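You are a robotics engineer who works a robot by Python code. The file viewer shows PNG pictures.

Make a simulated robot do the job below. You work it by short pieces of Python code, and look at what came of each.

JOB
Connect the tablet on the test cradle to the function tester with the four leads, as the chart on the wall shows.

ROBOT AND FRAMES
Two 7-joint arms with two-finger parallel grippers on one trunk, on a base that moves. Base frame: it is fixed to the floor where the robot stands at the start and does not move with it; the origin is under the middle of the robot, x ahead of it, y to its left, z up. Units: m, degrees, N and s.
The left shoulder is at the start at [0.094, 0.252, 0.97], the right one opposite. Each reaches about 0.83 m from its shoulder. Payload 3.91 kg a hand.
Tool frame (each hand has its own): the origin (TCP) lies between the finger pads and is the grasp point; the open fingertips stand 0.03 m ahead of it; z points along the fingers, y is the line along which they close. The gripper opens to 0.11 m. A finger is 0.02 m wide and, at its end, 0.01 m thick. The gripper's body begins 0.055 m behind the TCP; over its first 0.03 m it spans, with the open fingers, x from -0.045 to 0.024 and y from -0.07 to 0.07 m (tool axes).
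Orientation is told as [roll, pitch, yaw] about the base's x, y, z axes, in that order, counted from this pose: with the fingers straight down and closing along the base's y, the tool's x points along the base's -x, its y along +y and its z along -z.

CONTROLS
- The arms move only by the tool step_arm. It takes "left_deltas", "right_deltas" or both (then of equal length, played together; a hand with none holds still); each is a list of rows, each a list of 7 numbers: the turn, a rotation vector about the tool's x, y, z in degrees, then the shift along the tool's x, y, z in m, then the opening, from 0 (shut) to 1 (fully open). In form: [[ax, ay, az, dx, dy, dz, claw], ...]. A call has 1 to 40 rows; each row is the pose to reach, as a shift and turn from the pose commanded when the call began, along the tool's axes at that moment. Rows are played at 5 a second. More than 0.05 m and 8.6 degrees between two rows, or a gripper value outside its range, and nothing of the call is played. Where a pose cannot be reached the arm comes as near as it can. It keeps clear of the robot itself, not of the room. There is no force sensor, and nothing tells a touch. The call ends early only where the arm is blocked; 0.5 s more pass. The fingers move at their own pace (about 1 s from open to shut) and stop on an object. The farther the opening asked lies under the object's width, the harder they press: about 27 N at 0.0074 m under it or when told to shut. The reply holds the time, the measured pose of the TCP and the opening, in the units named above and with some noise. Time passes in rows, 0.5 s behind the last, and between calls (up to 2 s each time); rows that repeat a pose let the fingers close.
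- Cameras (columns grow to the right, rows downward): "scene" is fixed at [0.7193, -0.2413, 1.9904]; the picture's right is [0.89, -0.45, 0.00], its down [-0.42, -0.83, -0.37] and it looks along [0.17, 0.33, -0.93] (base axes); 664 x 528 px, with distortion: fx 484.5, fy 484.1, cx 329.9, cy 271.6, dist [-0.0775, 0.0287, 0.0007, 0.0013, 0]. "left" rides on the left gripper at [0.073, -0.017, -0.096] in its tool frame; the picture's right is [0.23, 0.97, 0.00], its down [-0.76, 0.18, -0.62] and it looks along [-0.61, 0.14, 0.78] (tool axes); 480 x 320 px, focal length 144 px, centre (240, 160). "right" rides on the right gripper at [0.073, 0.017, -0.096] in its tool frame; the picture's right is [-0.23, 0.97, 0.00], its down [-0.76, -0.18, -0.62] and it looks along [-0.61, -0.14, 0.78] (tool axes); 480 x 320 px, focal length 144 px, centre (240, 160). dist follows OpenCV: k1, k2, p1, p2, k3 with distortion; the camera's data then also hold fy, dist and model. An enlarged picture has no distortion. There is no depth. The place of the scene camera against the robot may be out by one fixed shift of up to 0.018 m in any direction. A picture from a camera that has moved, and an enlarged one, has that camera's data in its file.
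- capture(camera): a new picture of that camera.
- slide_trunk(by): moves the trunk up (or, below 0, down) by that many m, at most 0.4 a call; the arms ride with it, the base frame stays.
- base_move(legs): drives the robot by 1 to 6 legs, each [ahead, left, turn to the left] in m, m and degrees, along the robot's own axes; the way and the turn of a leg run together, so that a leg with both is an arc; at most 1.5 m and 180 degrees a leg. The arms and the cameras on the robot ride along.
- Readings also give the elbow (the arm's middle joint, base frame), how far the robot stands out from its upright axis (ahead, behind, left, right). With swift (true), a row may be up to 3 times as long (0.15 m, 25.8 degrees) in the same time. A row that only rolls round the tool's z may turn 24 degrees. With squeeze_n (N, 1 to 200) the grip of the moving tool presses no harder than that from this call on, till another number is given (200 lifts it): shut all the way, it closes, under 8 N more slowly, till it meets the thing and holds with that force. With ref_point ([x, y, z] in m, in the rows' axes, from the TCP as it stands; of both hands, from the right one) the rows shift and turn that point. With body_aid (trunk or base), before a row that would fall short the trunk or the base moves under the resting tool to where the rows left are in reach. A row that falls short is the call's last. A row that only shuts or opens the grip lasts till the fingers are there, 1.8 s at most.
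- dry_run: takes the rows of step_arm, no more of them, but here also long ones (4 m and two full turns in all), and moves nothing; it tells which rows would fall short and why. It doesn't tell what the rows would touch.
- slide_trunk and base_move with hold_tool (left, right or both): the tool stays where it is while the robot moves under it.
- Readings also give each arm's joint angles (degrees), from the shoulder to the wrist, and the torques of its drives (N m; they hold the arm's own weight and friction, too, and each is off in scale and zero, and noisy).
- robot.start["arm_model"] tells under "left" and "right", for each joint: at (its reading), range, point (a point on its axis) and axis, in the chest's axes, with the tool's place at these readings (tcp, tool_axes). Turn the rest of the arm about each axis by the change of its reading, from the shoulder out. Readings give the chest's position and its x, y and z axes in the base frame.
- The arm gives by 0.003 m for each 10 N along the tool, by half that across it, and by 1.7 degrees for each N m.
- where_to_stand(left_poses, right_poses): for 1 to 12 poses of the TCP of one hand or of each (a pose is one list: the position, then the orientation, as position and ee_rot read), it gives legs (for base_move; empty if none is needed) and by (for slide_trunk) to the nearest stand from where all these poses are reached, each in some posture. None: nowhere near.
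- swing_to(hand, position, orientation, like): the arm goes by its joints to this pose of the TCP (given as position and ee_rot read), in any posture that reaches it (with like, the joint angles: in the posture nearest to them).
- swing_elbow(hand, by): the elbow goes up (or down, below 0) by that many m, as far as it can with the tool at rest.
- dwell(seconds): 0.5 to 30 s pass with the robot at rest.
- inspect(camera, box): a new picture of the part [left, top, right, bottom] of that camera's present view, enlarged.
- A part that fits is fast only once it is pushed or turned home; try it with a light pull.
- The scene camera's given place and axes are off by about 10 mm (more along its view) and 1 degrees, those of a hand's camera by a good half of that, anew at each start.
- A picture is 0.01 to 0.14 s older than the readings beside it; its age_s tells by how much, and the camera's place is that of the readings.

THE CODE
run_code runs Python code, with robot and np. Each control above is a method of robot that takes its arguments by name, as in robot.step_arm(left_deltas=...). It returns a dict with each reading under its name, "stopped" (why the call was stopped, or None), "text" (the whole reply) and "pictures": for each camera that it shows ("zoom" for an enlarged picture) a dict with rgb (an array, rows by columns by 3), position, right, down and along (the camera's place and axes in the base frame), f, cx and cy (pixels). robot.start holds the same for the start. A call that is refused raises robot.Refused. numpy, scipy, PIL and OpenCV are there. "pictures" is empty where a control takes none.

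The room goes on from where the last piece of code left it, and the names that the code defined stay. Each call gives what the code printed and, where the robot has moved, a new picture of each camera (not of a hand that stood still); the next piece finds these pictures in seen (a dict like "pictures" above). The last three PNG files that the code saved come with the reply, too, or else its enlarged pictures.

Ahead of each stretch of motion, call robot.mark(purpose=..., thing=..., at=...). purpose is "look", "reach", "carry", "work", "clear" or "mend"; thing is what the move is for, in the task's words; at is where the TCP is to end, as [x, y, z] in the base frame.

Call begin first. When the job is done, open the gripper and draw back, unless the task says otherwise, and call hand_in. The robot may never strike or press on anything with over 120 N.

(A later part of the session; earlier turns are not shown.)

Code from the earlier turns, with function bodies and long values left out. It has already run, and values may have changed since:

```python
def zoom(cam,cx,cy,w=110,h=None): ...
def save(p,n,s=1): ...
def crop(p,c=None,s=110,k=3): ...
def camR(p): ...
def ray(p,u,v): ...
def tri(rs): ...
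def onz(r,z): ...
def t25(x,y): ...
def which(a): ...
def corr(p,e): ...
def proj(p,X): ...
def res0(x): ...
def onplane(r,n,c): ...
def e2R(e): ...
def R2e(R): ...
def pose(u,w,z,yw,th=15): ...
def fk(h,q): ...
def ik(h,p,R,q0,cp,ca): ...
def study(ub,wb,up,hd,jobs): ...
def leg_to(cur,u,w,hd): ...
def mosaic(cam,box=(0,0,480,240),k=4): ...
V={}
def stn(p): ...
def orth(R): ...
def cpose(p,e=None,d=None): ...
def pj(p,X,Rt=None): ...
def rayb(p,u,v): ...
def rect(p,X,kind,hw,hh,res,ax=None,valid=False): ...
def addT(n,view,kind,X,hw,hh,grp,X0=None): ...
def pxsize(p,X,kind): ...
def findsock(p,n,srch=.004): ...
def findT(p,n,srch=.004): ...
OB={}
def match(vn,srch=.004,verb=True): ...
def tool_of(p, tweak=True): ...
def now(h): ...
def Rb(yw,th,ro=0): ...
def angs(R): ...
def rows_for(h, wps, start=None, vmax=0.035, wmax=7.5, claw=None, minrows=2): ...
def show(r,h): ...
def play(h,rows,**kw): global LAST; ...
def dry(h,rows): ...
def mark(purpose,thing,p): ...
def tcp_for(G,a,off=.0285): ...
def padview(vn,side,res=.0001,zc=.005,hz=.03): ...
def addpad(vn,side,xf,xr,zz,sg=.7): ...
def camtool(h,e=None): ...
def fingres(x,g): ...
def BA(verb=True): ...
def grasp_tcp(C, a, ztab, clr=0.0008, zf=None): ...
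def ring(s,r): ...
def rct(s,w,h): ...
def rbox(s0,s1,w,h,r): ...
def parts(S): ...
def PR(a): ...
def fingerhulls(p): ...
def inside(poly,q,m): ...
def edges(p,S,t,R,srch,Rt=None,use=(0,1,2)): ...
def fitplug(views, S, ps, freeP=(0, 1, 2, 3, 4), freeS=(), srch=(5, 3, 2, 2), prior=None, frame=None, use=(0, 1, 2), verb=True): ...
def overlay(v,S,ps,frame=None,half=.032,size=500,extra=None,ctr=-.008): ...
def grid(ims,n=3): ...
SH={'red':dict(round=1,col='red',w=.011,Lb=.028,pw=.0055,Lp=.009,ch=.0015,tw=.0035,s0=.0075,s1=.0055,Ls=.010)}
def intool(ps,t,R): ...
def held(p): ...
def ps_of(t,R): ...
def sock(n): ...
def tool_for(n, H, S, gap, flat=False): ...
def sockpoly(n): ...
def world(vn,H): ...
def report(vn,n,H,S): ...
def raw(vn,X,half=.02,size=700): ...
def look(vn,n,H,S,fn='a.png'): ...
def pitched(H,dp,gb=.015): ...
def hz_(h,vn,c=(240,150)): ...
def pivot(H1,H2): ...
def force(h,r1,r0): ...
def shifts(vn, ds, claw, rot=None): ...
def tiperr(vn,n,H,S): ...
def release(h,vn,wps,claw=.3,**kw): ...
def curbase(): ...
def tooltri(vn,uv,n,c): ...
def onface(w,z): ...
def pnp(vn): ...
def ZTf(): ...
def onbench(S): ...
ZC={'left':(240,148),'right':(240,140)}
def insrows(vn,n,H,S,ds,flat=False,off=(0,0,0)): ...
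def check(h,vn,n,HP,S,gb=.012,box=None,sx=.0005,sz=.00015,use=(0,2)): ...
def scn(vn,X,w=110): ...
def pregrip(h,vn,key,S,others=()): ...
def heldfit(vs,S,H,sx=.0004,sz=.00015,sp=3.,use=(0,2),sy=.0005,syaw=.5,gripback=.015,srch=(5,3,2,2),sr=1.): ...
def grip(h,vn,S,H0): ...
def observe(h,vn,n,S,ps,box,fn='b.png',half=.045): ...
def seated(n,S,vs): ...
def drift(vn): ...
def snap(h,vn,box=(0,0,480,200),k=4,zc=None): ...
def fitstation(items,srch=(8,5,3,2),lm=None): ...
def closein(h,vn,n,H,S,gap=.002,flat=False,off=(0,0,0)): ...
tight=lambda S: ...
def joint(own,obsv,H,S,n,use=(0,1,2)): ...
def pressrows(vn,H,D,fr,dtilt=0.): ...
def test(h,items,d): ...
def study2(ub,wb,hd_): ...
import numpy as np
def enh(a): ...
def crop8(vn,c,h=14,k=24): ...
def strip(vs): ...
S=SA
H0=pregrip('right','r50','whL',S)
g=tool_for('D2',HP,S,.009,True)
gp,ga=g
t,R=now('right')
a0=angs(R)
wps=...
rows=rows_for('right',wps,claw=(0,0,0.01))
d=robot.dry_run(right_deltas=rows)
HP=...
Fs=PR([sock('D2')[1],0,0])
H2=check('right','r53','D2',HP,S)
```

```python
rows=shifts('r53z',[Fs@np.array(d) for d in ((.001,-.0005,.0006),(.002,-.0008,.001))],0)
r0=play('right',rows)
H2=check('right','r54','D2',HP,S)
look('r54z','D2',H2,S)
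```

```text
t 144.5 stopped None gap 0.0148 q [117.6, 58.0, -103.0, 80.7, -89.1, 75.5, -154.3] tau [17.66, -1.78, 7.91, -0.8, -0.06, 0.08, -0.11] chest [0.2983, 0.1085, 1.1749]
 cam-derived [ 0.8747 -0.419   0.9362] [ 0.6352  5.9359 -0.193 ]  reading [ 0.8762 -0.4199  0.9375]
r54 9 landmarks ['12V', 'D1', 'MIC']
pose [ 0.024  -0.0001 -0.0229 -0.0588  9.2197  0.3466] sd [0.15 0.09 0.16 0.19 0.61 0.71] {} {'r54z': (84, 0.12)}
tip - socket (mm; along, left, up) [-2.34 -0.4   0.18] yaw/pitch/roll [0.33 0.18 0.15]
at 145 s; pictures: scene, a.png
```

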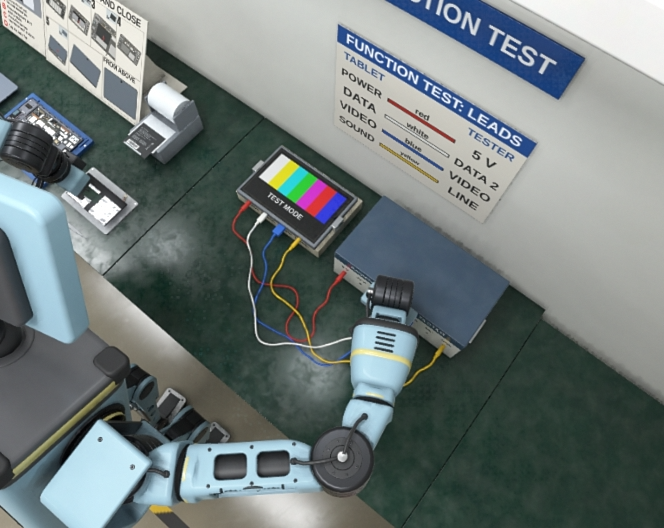

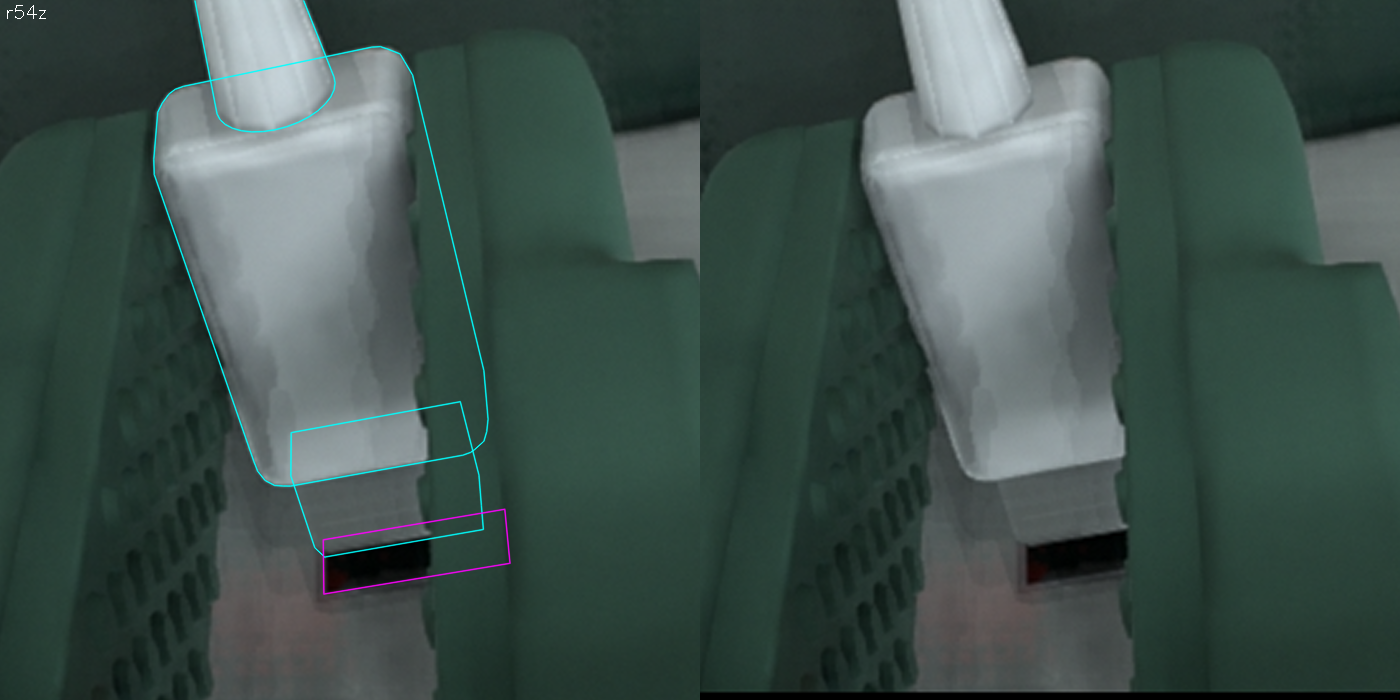

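```python
HP=H2
mark('work','white lead, wide plug into DATA 2',tool_for('D2',HP,S,-S['Lp'],True)[0])
rows=shifts('r54z',[Fs@np.array([d,.0003,-.0001]) for d in (.0018,.0036,.0054,.007)],0)
r1=play('right',rows)
print(force('right',r1,r0))
H2=check('right','r55','D2',HP,S)
look('r55z','D2',H2,S,'b.png')
def strip(vs,c=(238,246),h=40,k=6):
    save(np.hstack([enh(crop8(vn,c,h=h,k=k)) for vn in vs]),'a.png')
strip(('r53z','r54z','r55z'))
```

```text
t 145.8 stopped None gap 0.0148 q [117.4, 56.8, -102.8, 78.8, -88.9, 75.8, -154.5] tau [20.25, -2.21, 9.32, -1.09, -0.52, -1.09, -0.1] chest [0.298, 0.1082, 1.1749]
 cam-derived [ 0.8802 -0.4191  0.9368] [ 0.2844  5.6625 -0.4021]  reading [ 0.8812 -0.4194  0.9373]
[ 4.1006 -0.0688  2.8074]
r55 8 landmarks ['12V', 'D1', 'MIC']
pose [ 0.024  -0.0001 -0.0228 -0.0421  9.2896  0.4273] sd [0.15 0.09 0.16 0.19 0.61 0.71] {} {'r55z': (84, 0.13)}
tip - socket (mm; along, left, up) [ 2.95 -0.2  -0.13] yaw/pitch/roll [ 0.02 -0.04  0.04]
at 146 s; pictures: scene, right, b.png, a.png
```

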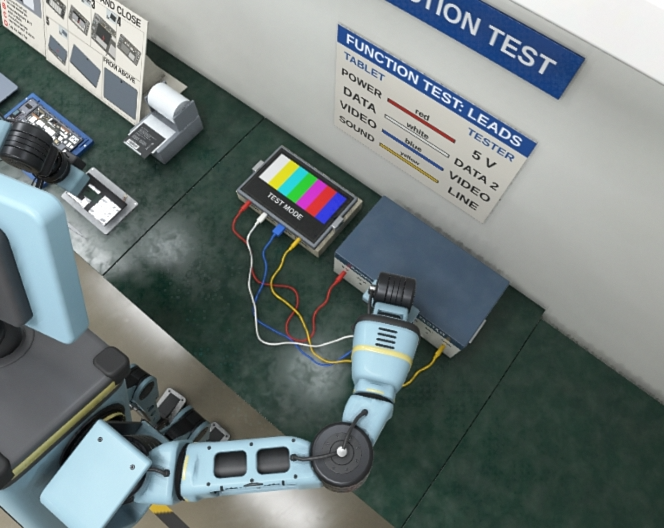

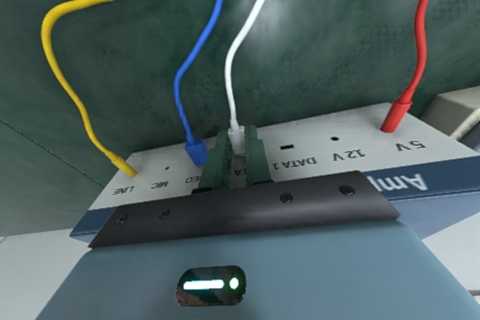

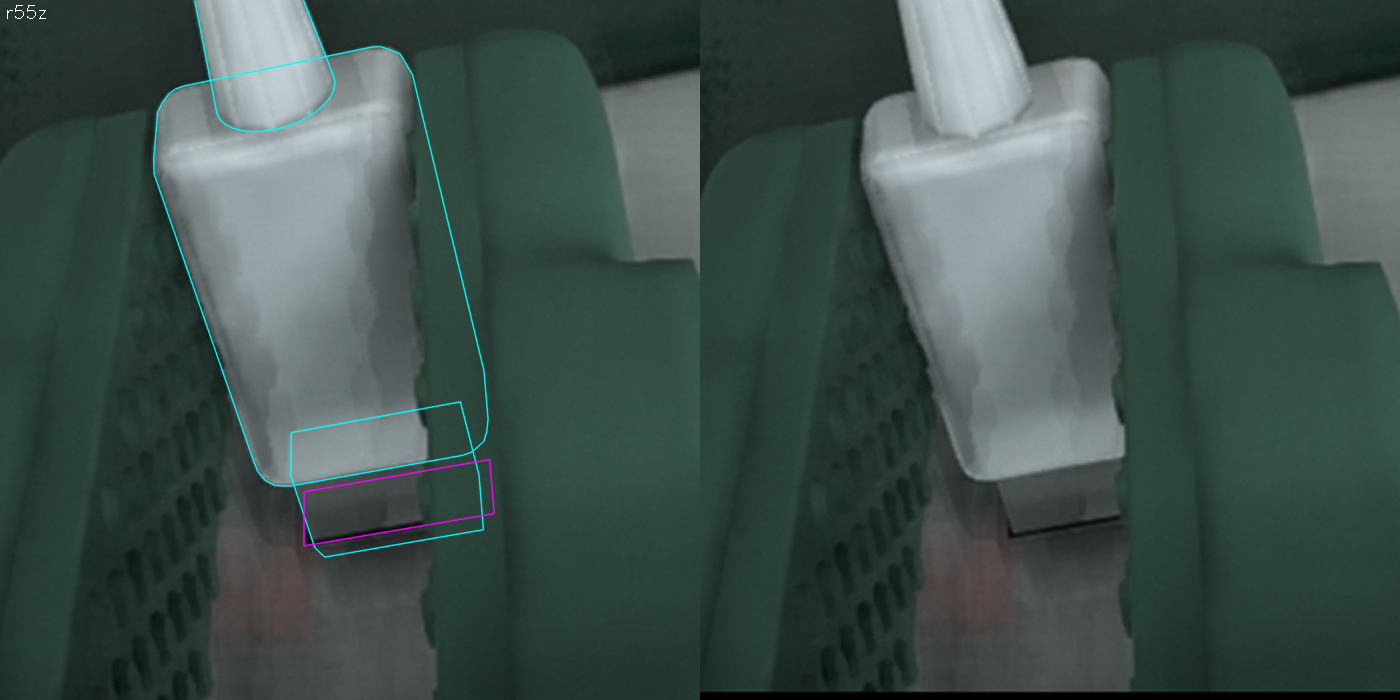

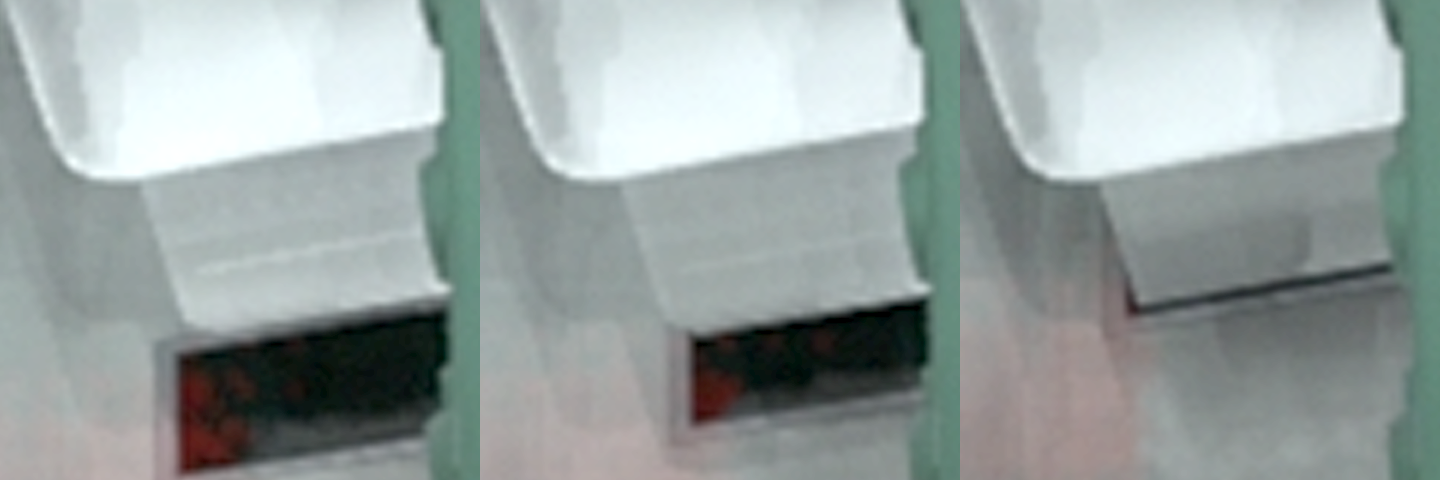

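```python
fr=(.17,.34,.51,.68,.85,1)
rows=pressrows('r55z',H2,.0125,fr,1.3)
r4=play('right',rows)
print(force('right',r4,r0))
H2=check('right','r56','D2',HP,S)
look('r56z','D2',H2,S,'b.png')
strip(('r54z','r55z','r56z'))
```

```text
t 147.2 stopped None gap 0.0148 q [116.9, 55.5, -102.6, 76.5, -88.8, 75.7, -155.4] tau [21.28, -4.56, 10.8, -3.08, -1.52, -3.31, -0.07] chest [0.296, 0.1088, 1.1756]
 cam-derived [ 0.8867 -0.4179  0.9369] [ 0.1901  5.9373 -0.4447]  reading [ 0.8864 -0.4174  0.9367]
[19.2091 -0.0429 -1.6596]
r56 8 landmarks ['12V', 'D1', 'MIC']
pose [ 0.024  -0.0001 -0.0229 -0.0993  9.1173  0.448 ] sd [0.15 0.09 0.17 0.2  0.64 0.71] {} {'r56z': (84, 0.13)}
tip - socket (mm; along, left, up) [ 9.68  0.04 -0.21] yaw/pitch/roll [-0.14  0.06 -0.06]
at 147 s; pictures: scene, right, b.png, a.png
```

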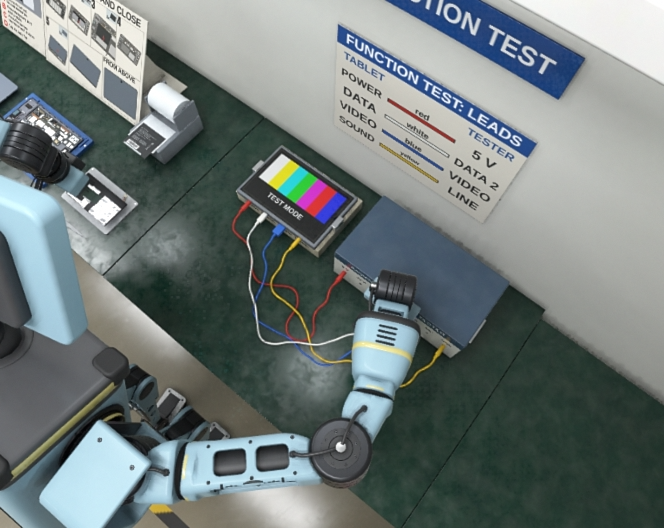

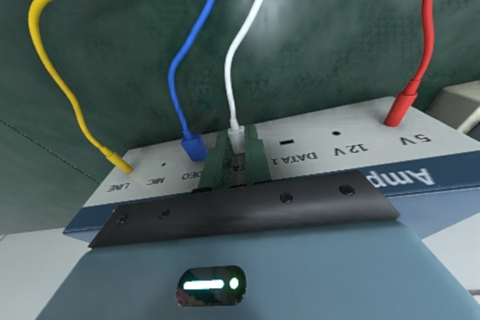

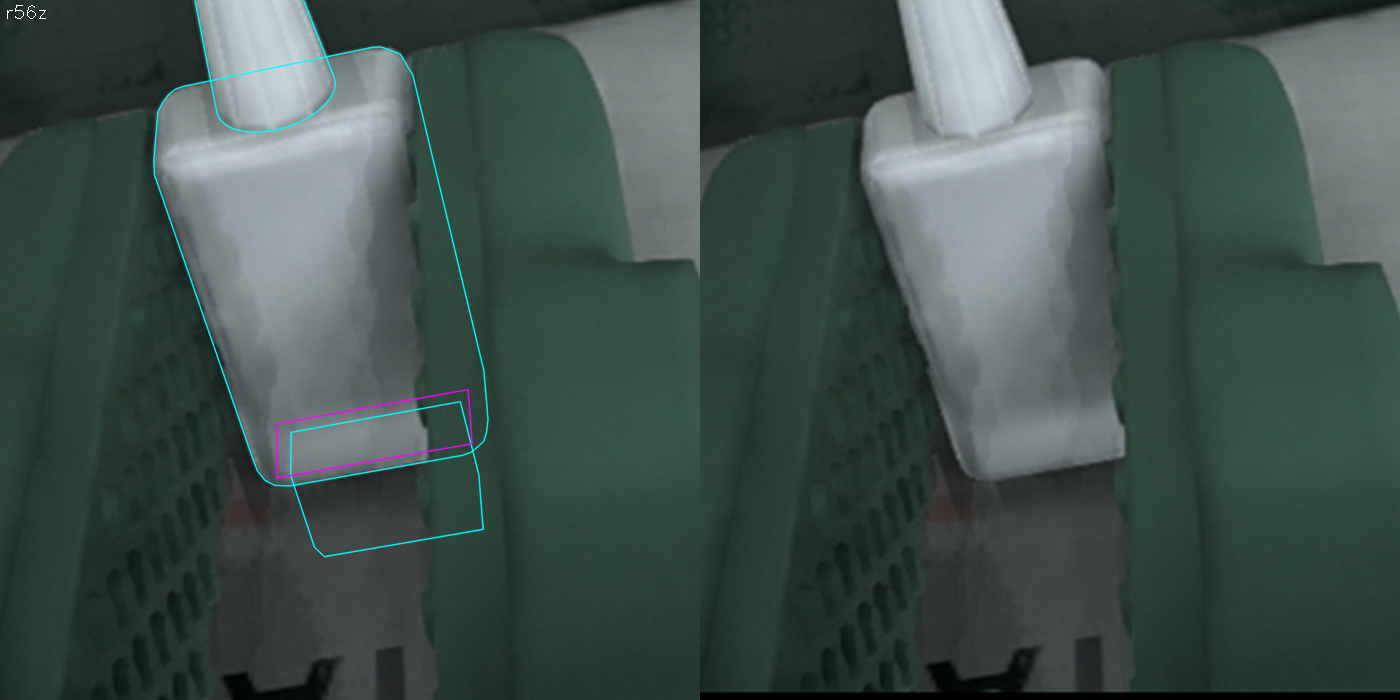

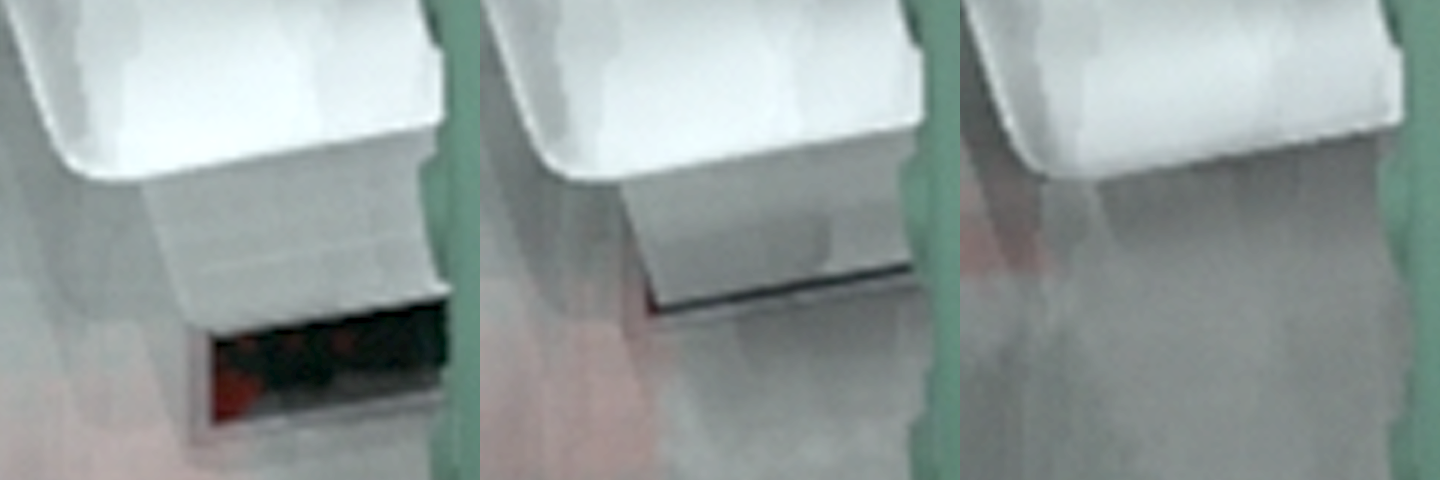

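```python
fr=(.35,.7,1)
rows=pressrows('r56z',H2,-.0096,fr,-1.3)
r5=play('right',rows)
print(force('right',r5,r0))
H2=check('right','r57','D2',HP,S)
look('r57z','D2',H2,S,'b.png')
```

```text
t 148.1 stopped None gap 0.0148 q [117.1, 56.3, -102.4, 77.8, -89.1, 75.5, -154.9] tau [18.71, -1.23, 9.18, -0.55, 0.03, 0.51, -0.07] chest [0.2991, 0.1085, 1.1742]
 cam-derived [ 0.8868 -0.4183  0.9371] [ 0.1963  6.1308 -0.3288]  reading [ 0.8863 -0.4174  0.9366]
[-2.7698 -0.0826  3.8391]
r57 8 landmarks ['12V', 'D1', 'MIC']
pose [ 0.024  -0.0001 -0.0229 -0.0907  9.1786  0.4802] sd [0.15 0.09 0.17 0.2  0.65 0.72] {} {'r57z': (84, 0.12)}
tip - socket (mm; along, left, up) [ 9.62  0.06 -0.13] yaw/pitch/roll [-0.11  0.33  0.07]
at 148 s; pictures: scene, b.png
```

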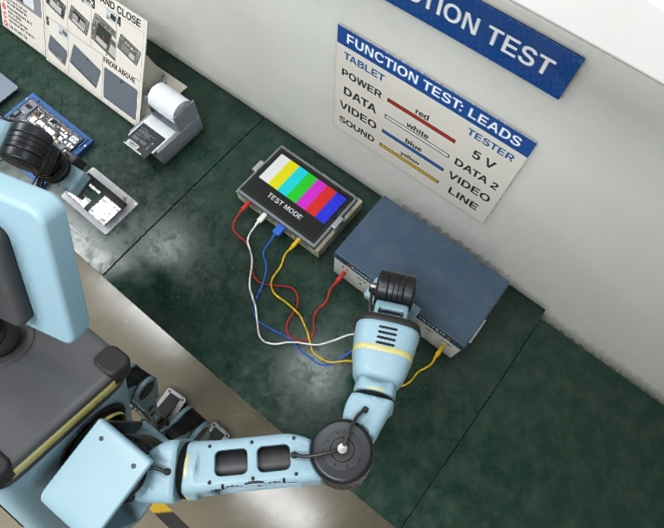

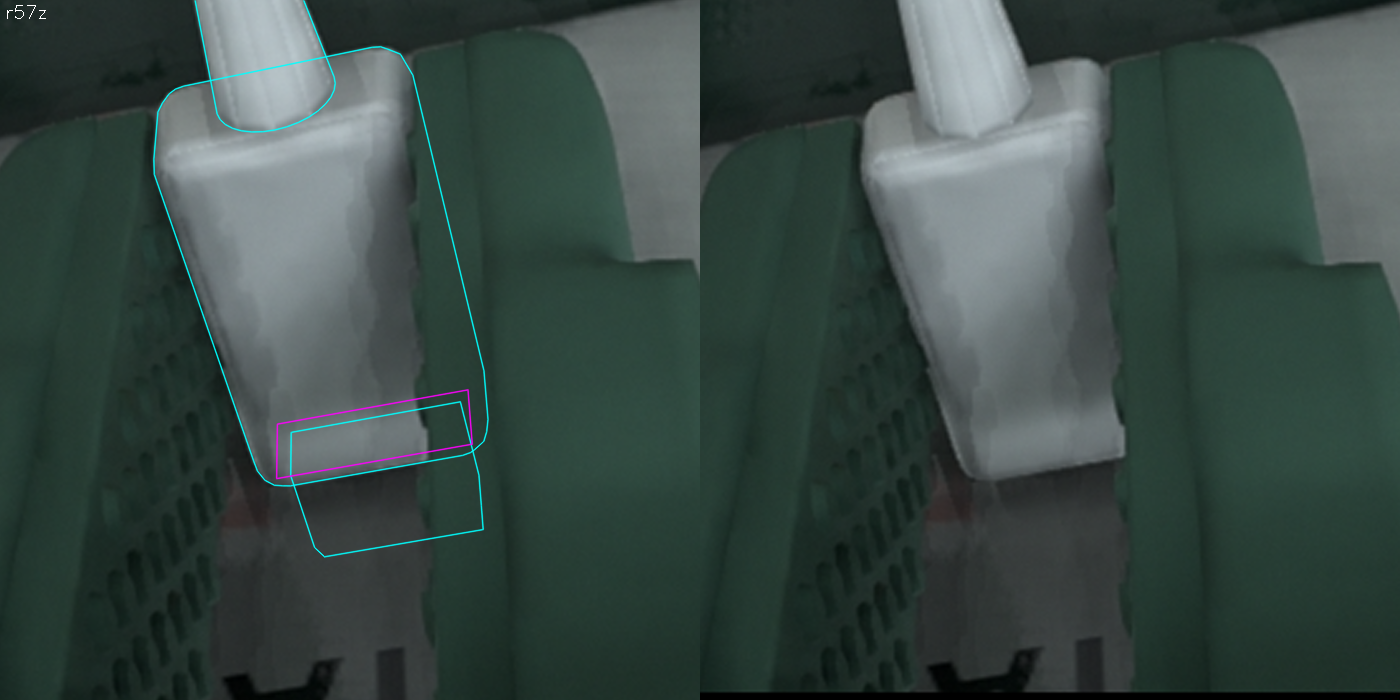

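```python
t,R=tool_of(V['r57z']); a0=angs(R)
pe=np.array([0.67,-0.44,1.09])
wps=[(t+np.array([-.004,0,.022]),tuple(a0)),(t+np.array([-.04,0,.065]),(a0[0],6,0)),(pe,(0,8,0))]
rows=rows_for('right',wps,start=(t,R),claw=(.26,0,.01))
n=len(rows)
for i,r_ in enumerate(rows):
    f_=np.clip((i-3)/max(1,n-5),0,1); r_[6]=float(.26+(.7-.26)*f_)
rows=[[0,0,0,0,0,0,.26]]+[list(map(float,r_)) for r_ in rows]
print(np.round(rows,3))
d=robot.dry_run(right_deltas=rows); print(d['text'][:200])
if 'every row is in reach' in d['text']:
    mark('clear','white lead, wide plug in DATA 2',pe)
    r=play('right',rows)
```

```text
[[ 0.     0.     0.     0.     0.     0.     0.26 ]
 [-0.     0.    -0.     0.001 -0.    -0.016  0.26 ]
 [-0.19   0.074  0.02   0.013 -0.    -0.047  0.26 ]
 [-0.396  0.154  0.042  0.035 -0.    -0.071  0.26 ]
 [-0.395  0.08   0.054  0.059 -0.001 -0.094  0.26 ]
 [-0.391 -0.11   0.083  0.084 -0.004 -0.115  0.348]
 [-0.386 -0.406  0.127  0.111 -0.007 -0.134  0.436]
 [-0.38  -0.802  0.182  0.139 -0.011 -0.151  0.524]
 [-0.371 -1.285  0.247  0.169 -0.016 -0.165  0.612]
 [-0.365 -1.651  0.293  0.189 -0.02  -0.172  0.7  ]
 [-0.362 -1.845  0.317  0.2   -0.022 -0.176  0.7  ]]
every row is in reach
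t 151.0 stopped None gap 0.0774 q [131.9, 90.1, -88.0, 123.3, -83.0, 101.1, -142.7] tau [7.08, -5.67, 7.08, -1.65, -0.07, 0.08, -0.09] chest [0.2966, 0.1081, 1.1805]
 cam-derived [ 0.6698 -0.4415  1.0923] [0.3365 7.7264 0.1872]  reading [ 0.6696 -0.4408  1.0927]
at 151 s; pictures: scene, right
```

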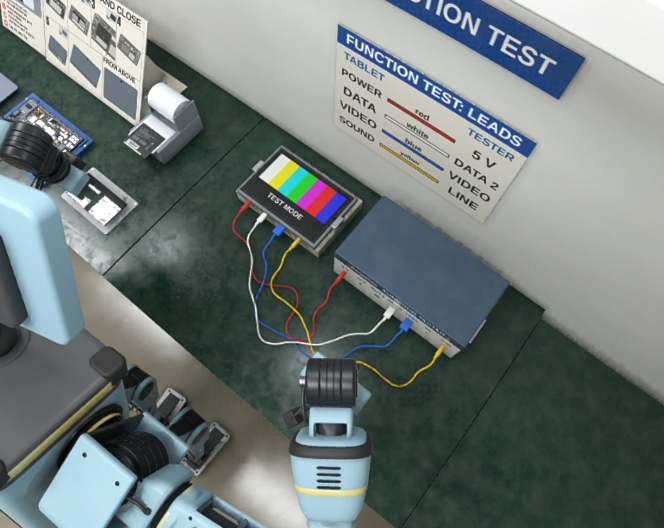

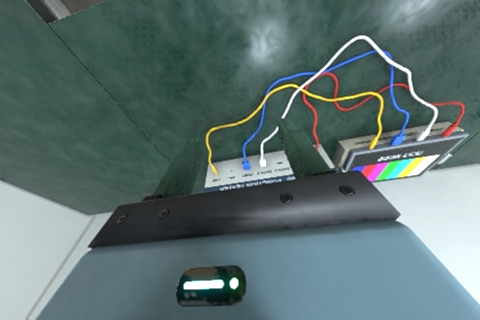

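```python
print(list(SH.keys()))
names={}
scn('s17',sock('DATA')[0]+np.array([0,-.027,0]),w=120)
scn('s18',sock('D2')[0]+np.array([0,.08,0]),w=120)
scn('s19',sock('D2')[0]+np.array([0,-.07,0]),w=120)
snap('right','r58',box=(180,80,480,200)); OB.pop('r58',None)
snap('left','l50',box=(0,90,240,200)); OB.pop('l50',None)
save(np.hstack([V[v]['rgb'] for v in ('s17','s18','s19')]),'a.png')
save(V['r58']['rgb'],'b.png')
s0=robot.start['pictures']['scene']['rgb']; s1=robot.capture(camera='scene')['pictures']['scene']['rgb']
save(np.hstack([s0,s1]),'c.png')
for k,v in SH.items(): print(k,{a:(round(float(b),4) if not isinstance(b,str) else b) for a,b in v.items()})
```

```text
['red', 'blue', 'yel', 'whA', 'whC', 'blueR', 'yelR']
r58 20 landmarks ['D1', 'MIC']
l50 13 landmarks []
red {'round': 1.0, 'col': 'red', 'w': 0.0107, 'Lb': 0.0271, 'pw': 0.0055, 'Lp': 0.009, 'ch': 0.0015, 'tw': 0.0035, 's0': 0.0075, 's1': 0.0053, 'Ls': 0.0107}
blue {'round': 0.0, 'col': 'blue', 'w': 0.0195, 'h': 0.011, 'r': 0.0017, 'Lb': 0.0274, 'pw': 0.0139, 'ph': 0.0045, 'Lp': 0.0088, 'ch': 0.002, 'tw': 0.0135, 'th': 0.0025, 's0': 0.0076, 's1': 0.0054, 'Ls': 0.0099}
yel {'round': 1.0, 'col': 'yel', 'w': 0.0092, 'Lb': 0.0274, 'pw': 0.0035, 'Lp': 0.0137, 'ch': 0.002, 'tw': 0.002, 's0': 0.0074, 's1': 0.0053, 'Ls': 0.0106}
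whA {'round': 0.0, 'col': 'wh', 'w': 0.0161, 'h': 0.0093, 'r': 0.0021, 'Lb': 0.0281, 'pw': 0.012, 'ph': 0.0045, 'Lp': 0.009, 'ch': 0.002, 'tw': 0.0115, 'th': 0.0025, 's0': 0.0074, 's1': 0.0054, 'Ls': 0.01}
whC {'round': 0.0, 'col': 'wh', 'w': 0.0125, 'h': 0.0083, 'r': 0.002, 'Lb': 0.0278, 'pw': 0.0083, 'ph': 0.0025, 'Lp': 0.0067, 'ch': 0.0015, 'tw': 0.0075, 'th': 0.0014, 's0': 0.0072, 's1': 0.0053, 'Ls': 0.0101}
blueR {'round': 0.0, 'col': 'blue', 'w': 0.0201, 'h': 0.0111, 'r': 0.002, 'Lb': 0.0279, 'pw': 0.0139, 'ph': 0.0045, 'Lp': 0.0088, 'ch': 0.002, 'tw': 0.0135, 'th': 0.0025, 's0': 0.0073, 's1': 0.0053, 'Ls': 0.01}
yelR {'round': 1.0, 'col': 'yel', 'w': 0.0094, 'Lb': 0.0272, 'pw': 0.0035, 'Lp': 0.0137, 'ch': 0.002, 'tw': 0.002, 's0': 0.0073, 's1': 0.0052, 'Ls': 0.0107}
at 151 s; pictures: a.png, b.png, c.png
```

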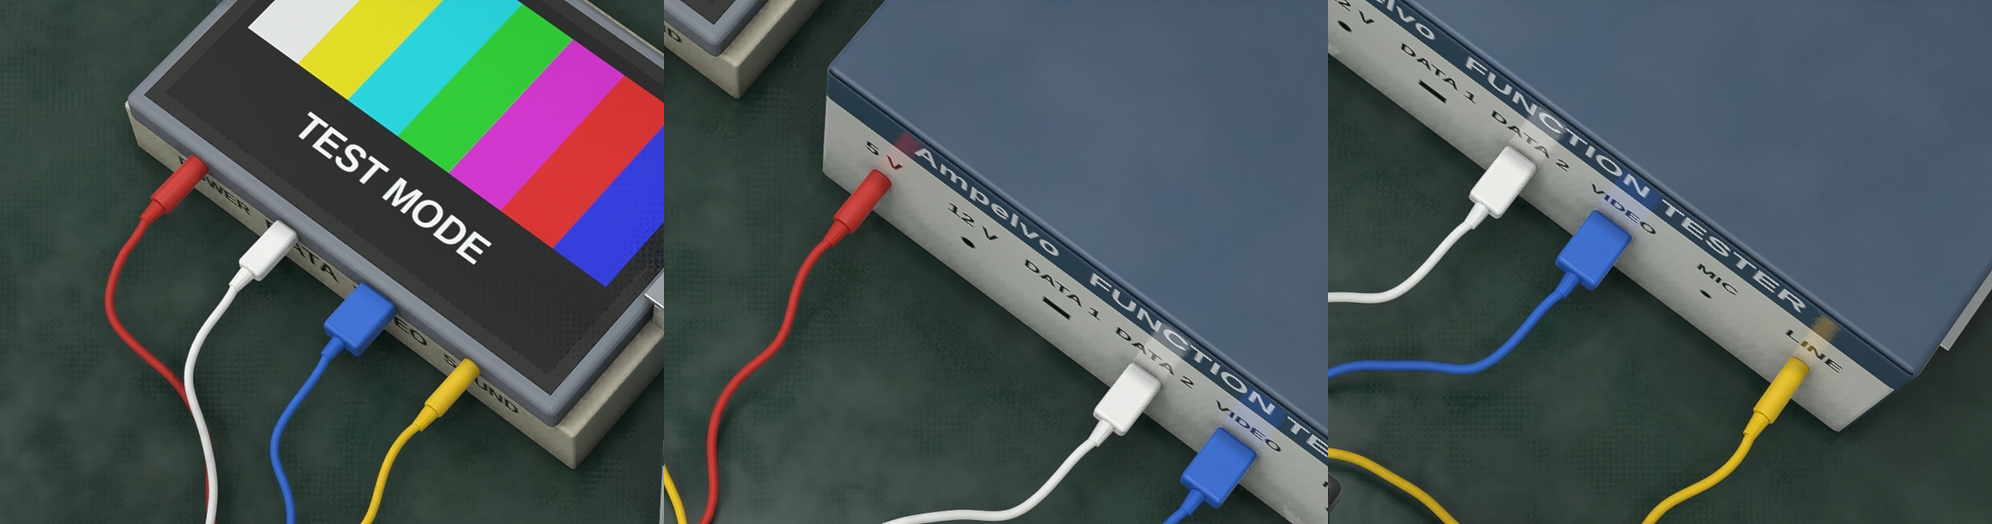

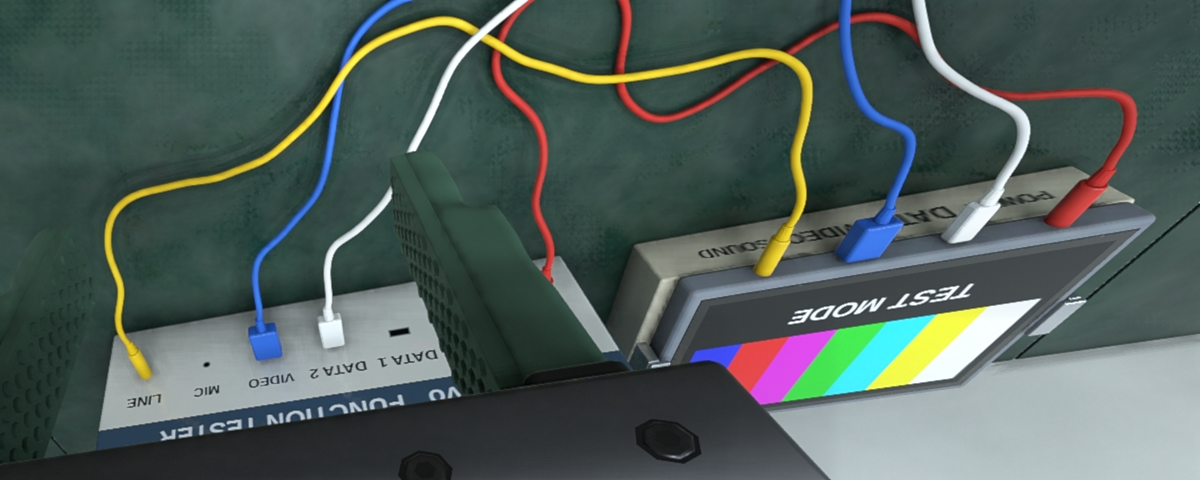

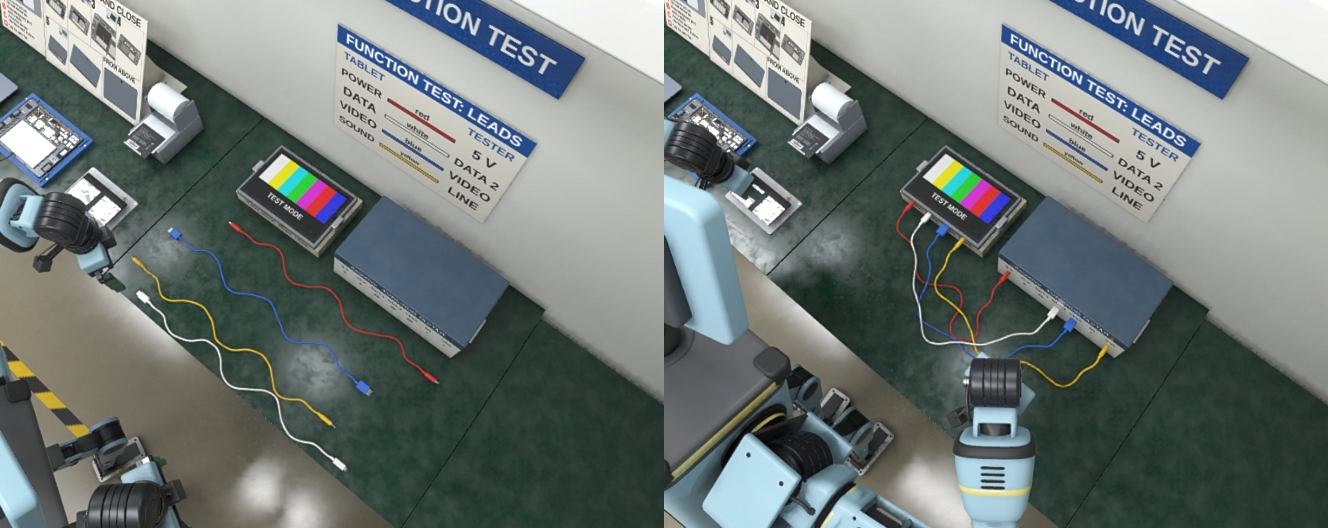

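```python
for n,k,vs in (('POWER','red',['s17','l50','r58']),('DATA','whC',['s17','l50','r58']),('VIDEO','blue',['s17','l50','r58']),('SOUND','yel',['s17','l50','r58']),
               ('5V','red',['s18','r52']),('D2','whA',['s19','r58']),('TVIDEO','blueR',['s19','r58']),('LINE','yelR',['s19','r58'])):
    try: seated(n,SH[k],vs)
    except Exception as e: print(n,'failed',repr(e))
print(now('left')[0], now('right')[0])
z=robot.inspect(camera='scene',box=[325,15,545,230])['pictures']['zoom']['rgb']; save(z,'a.png')
```

```text
POWER body front - socket (mm) [0.13 0.15 0.05] [0.24 0.35 0.  ]
DATA body front - socket (mm) [0.17 0.22 0.02] [ 0.17 -0.11  0.  ]
VIDEO body front - socket (mm) [-0.03 -0.15  0.05] [ 0.23 -0.01  0.  ]
SOUND body front - socket (mm) [0.15 0.14 0.06] [0.08 0.09 0.  ]
5V body front - socket (mm) [ 0.1  -0.1  -0.03] [0.33 0.49 0.  ]
D2 body front - socket (mm) [0.5  0.21 0.  ] [ 0.04 -0.27  0.  ]
TVIDEO body front - socket (mm) [ 0.07  0.5  -0.02] [ 0.23 -0.2   0.  ]
LINE body front - socket (mm) [ 0.04  0.11 -0.01] [ 0.14 -0.25  0.  ]
[0.6475 0.2407 1.0796] [ 0.6698 -0.4415  1.0923]
at 151 s; pictures: a.png
```

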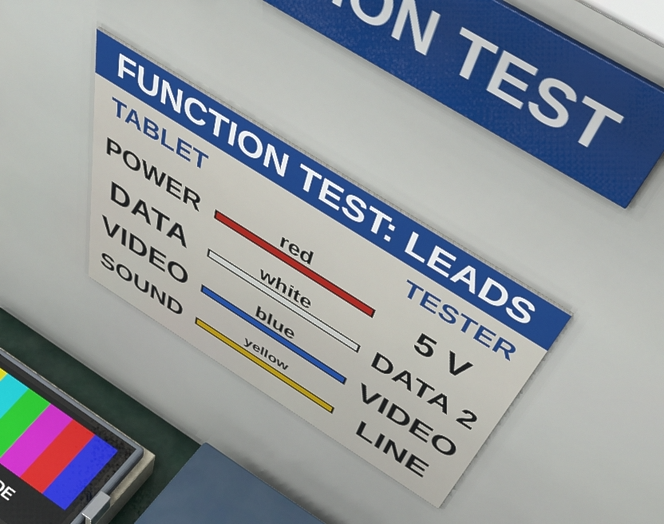

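Request:
hand_in()

```text
Handed in.
```

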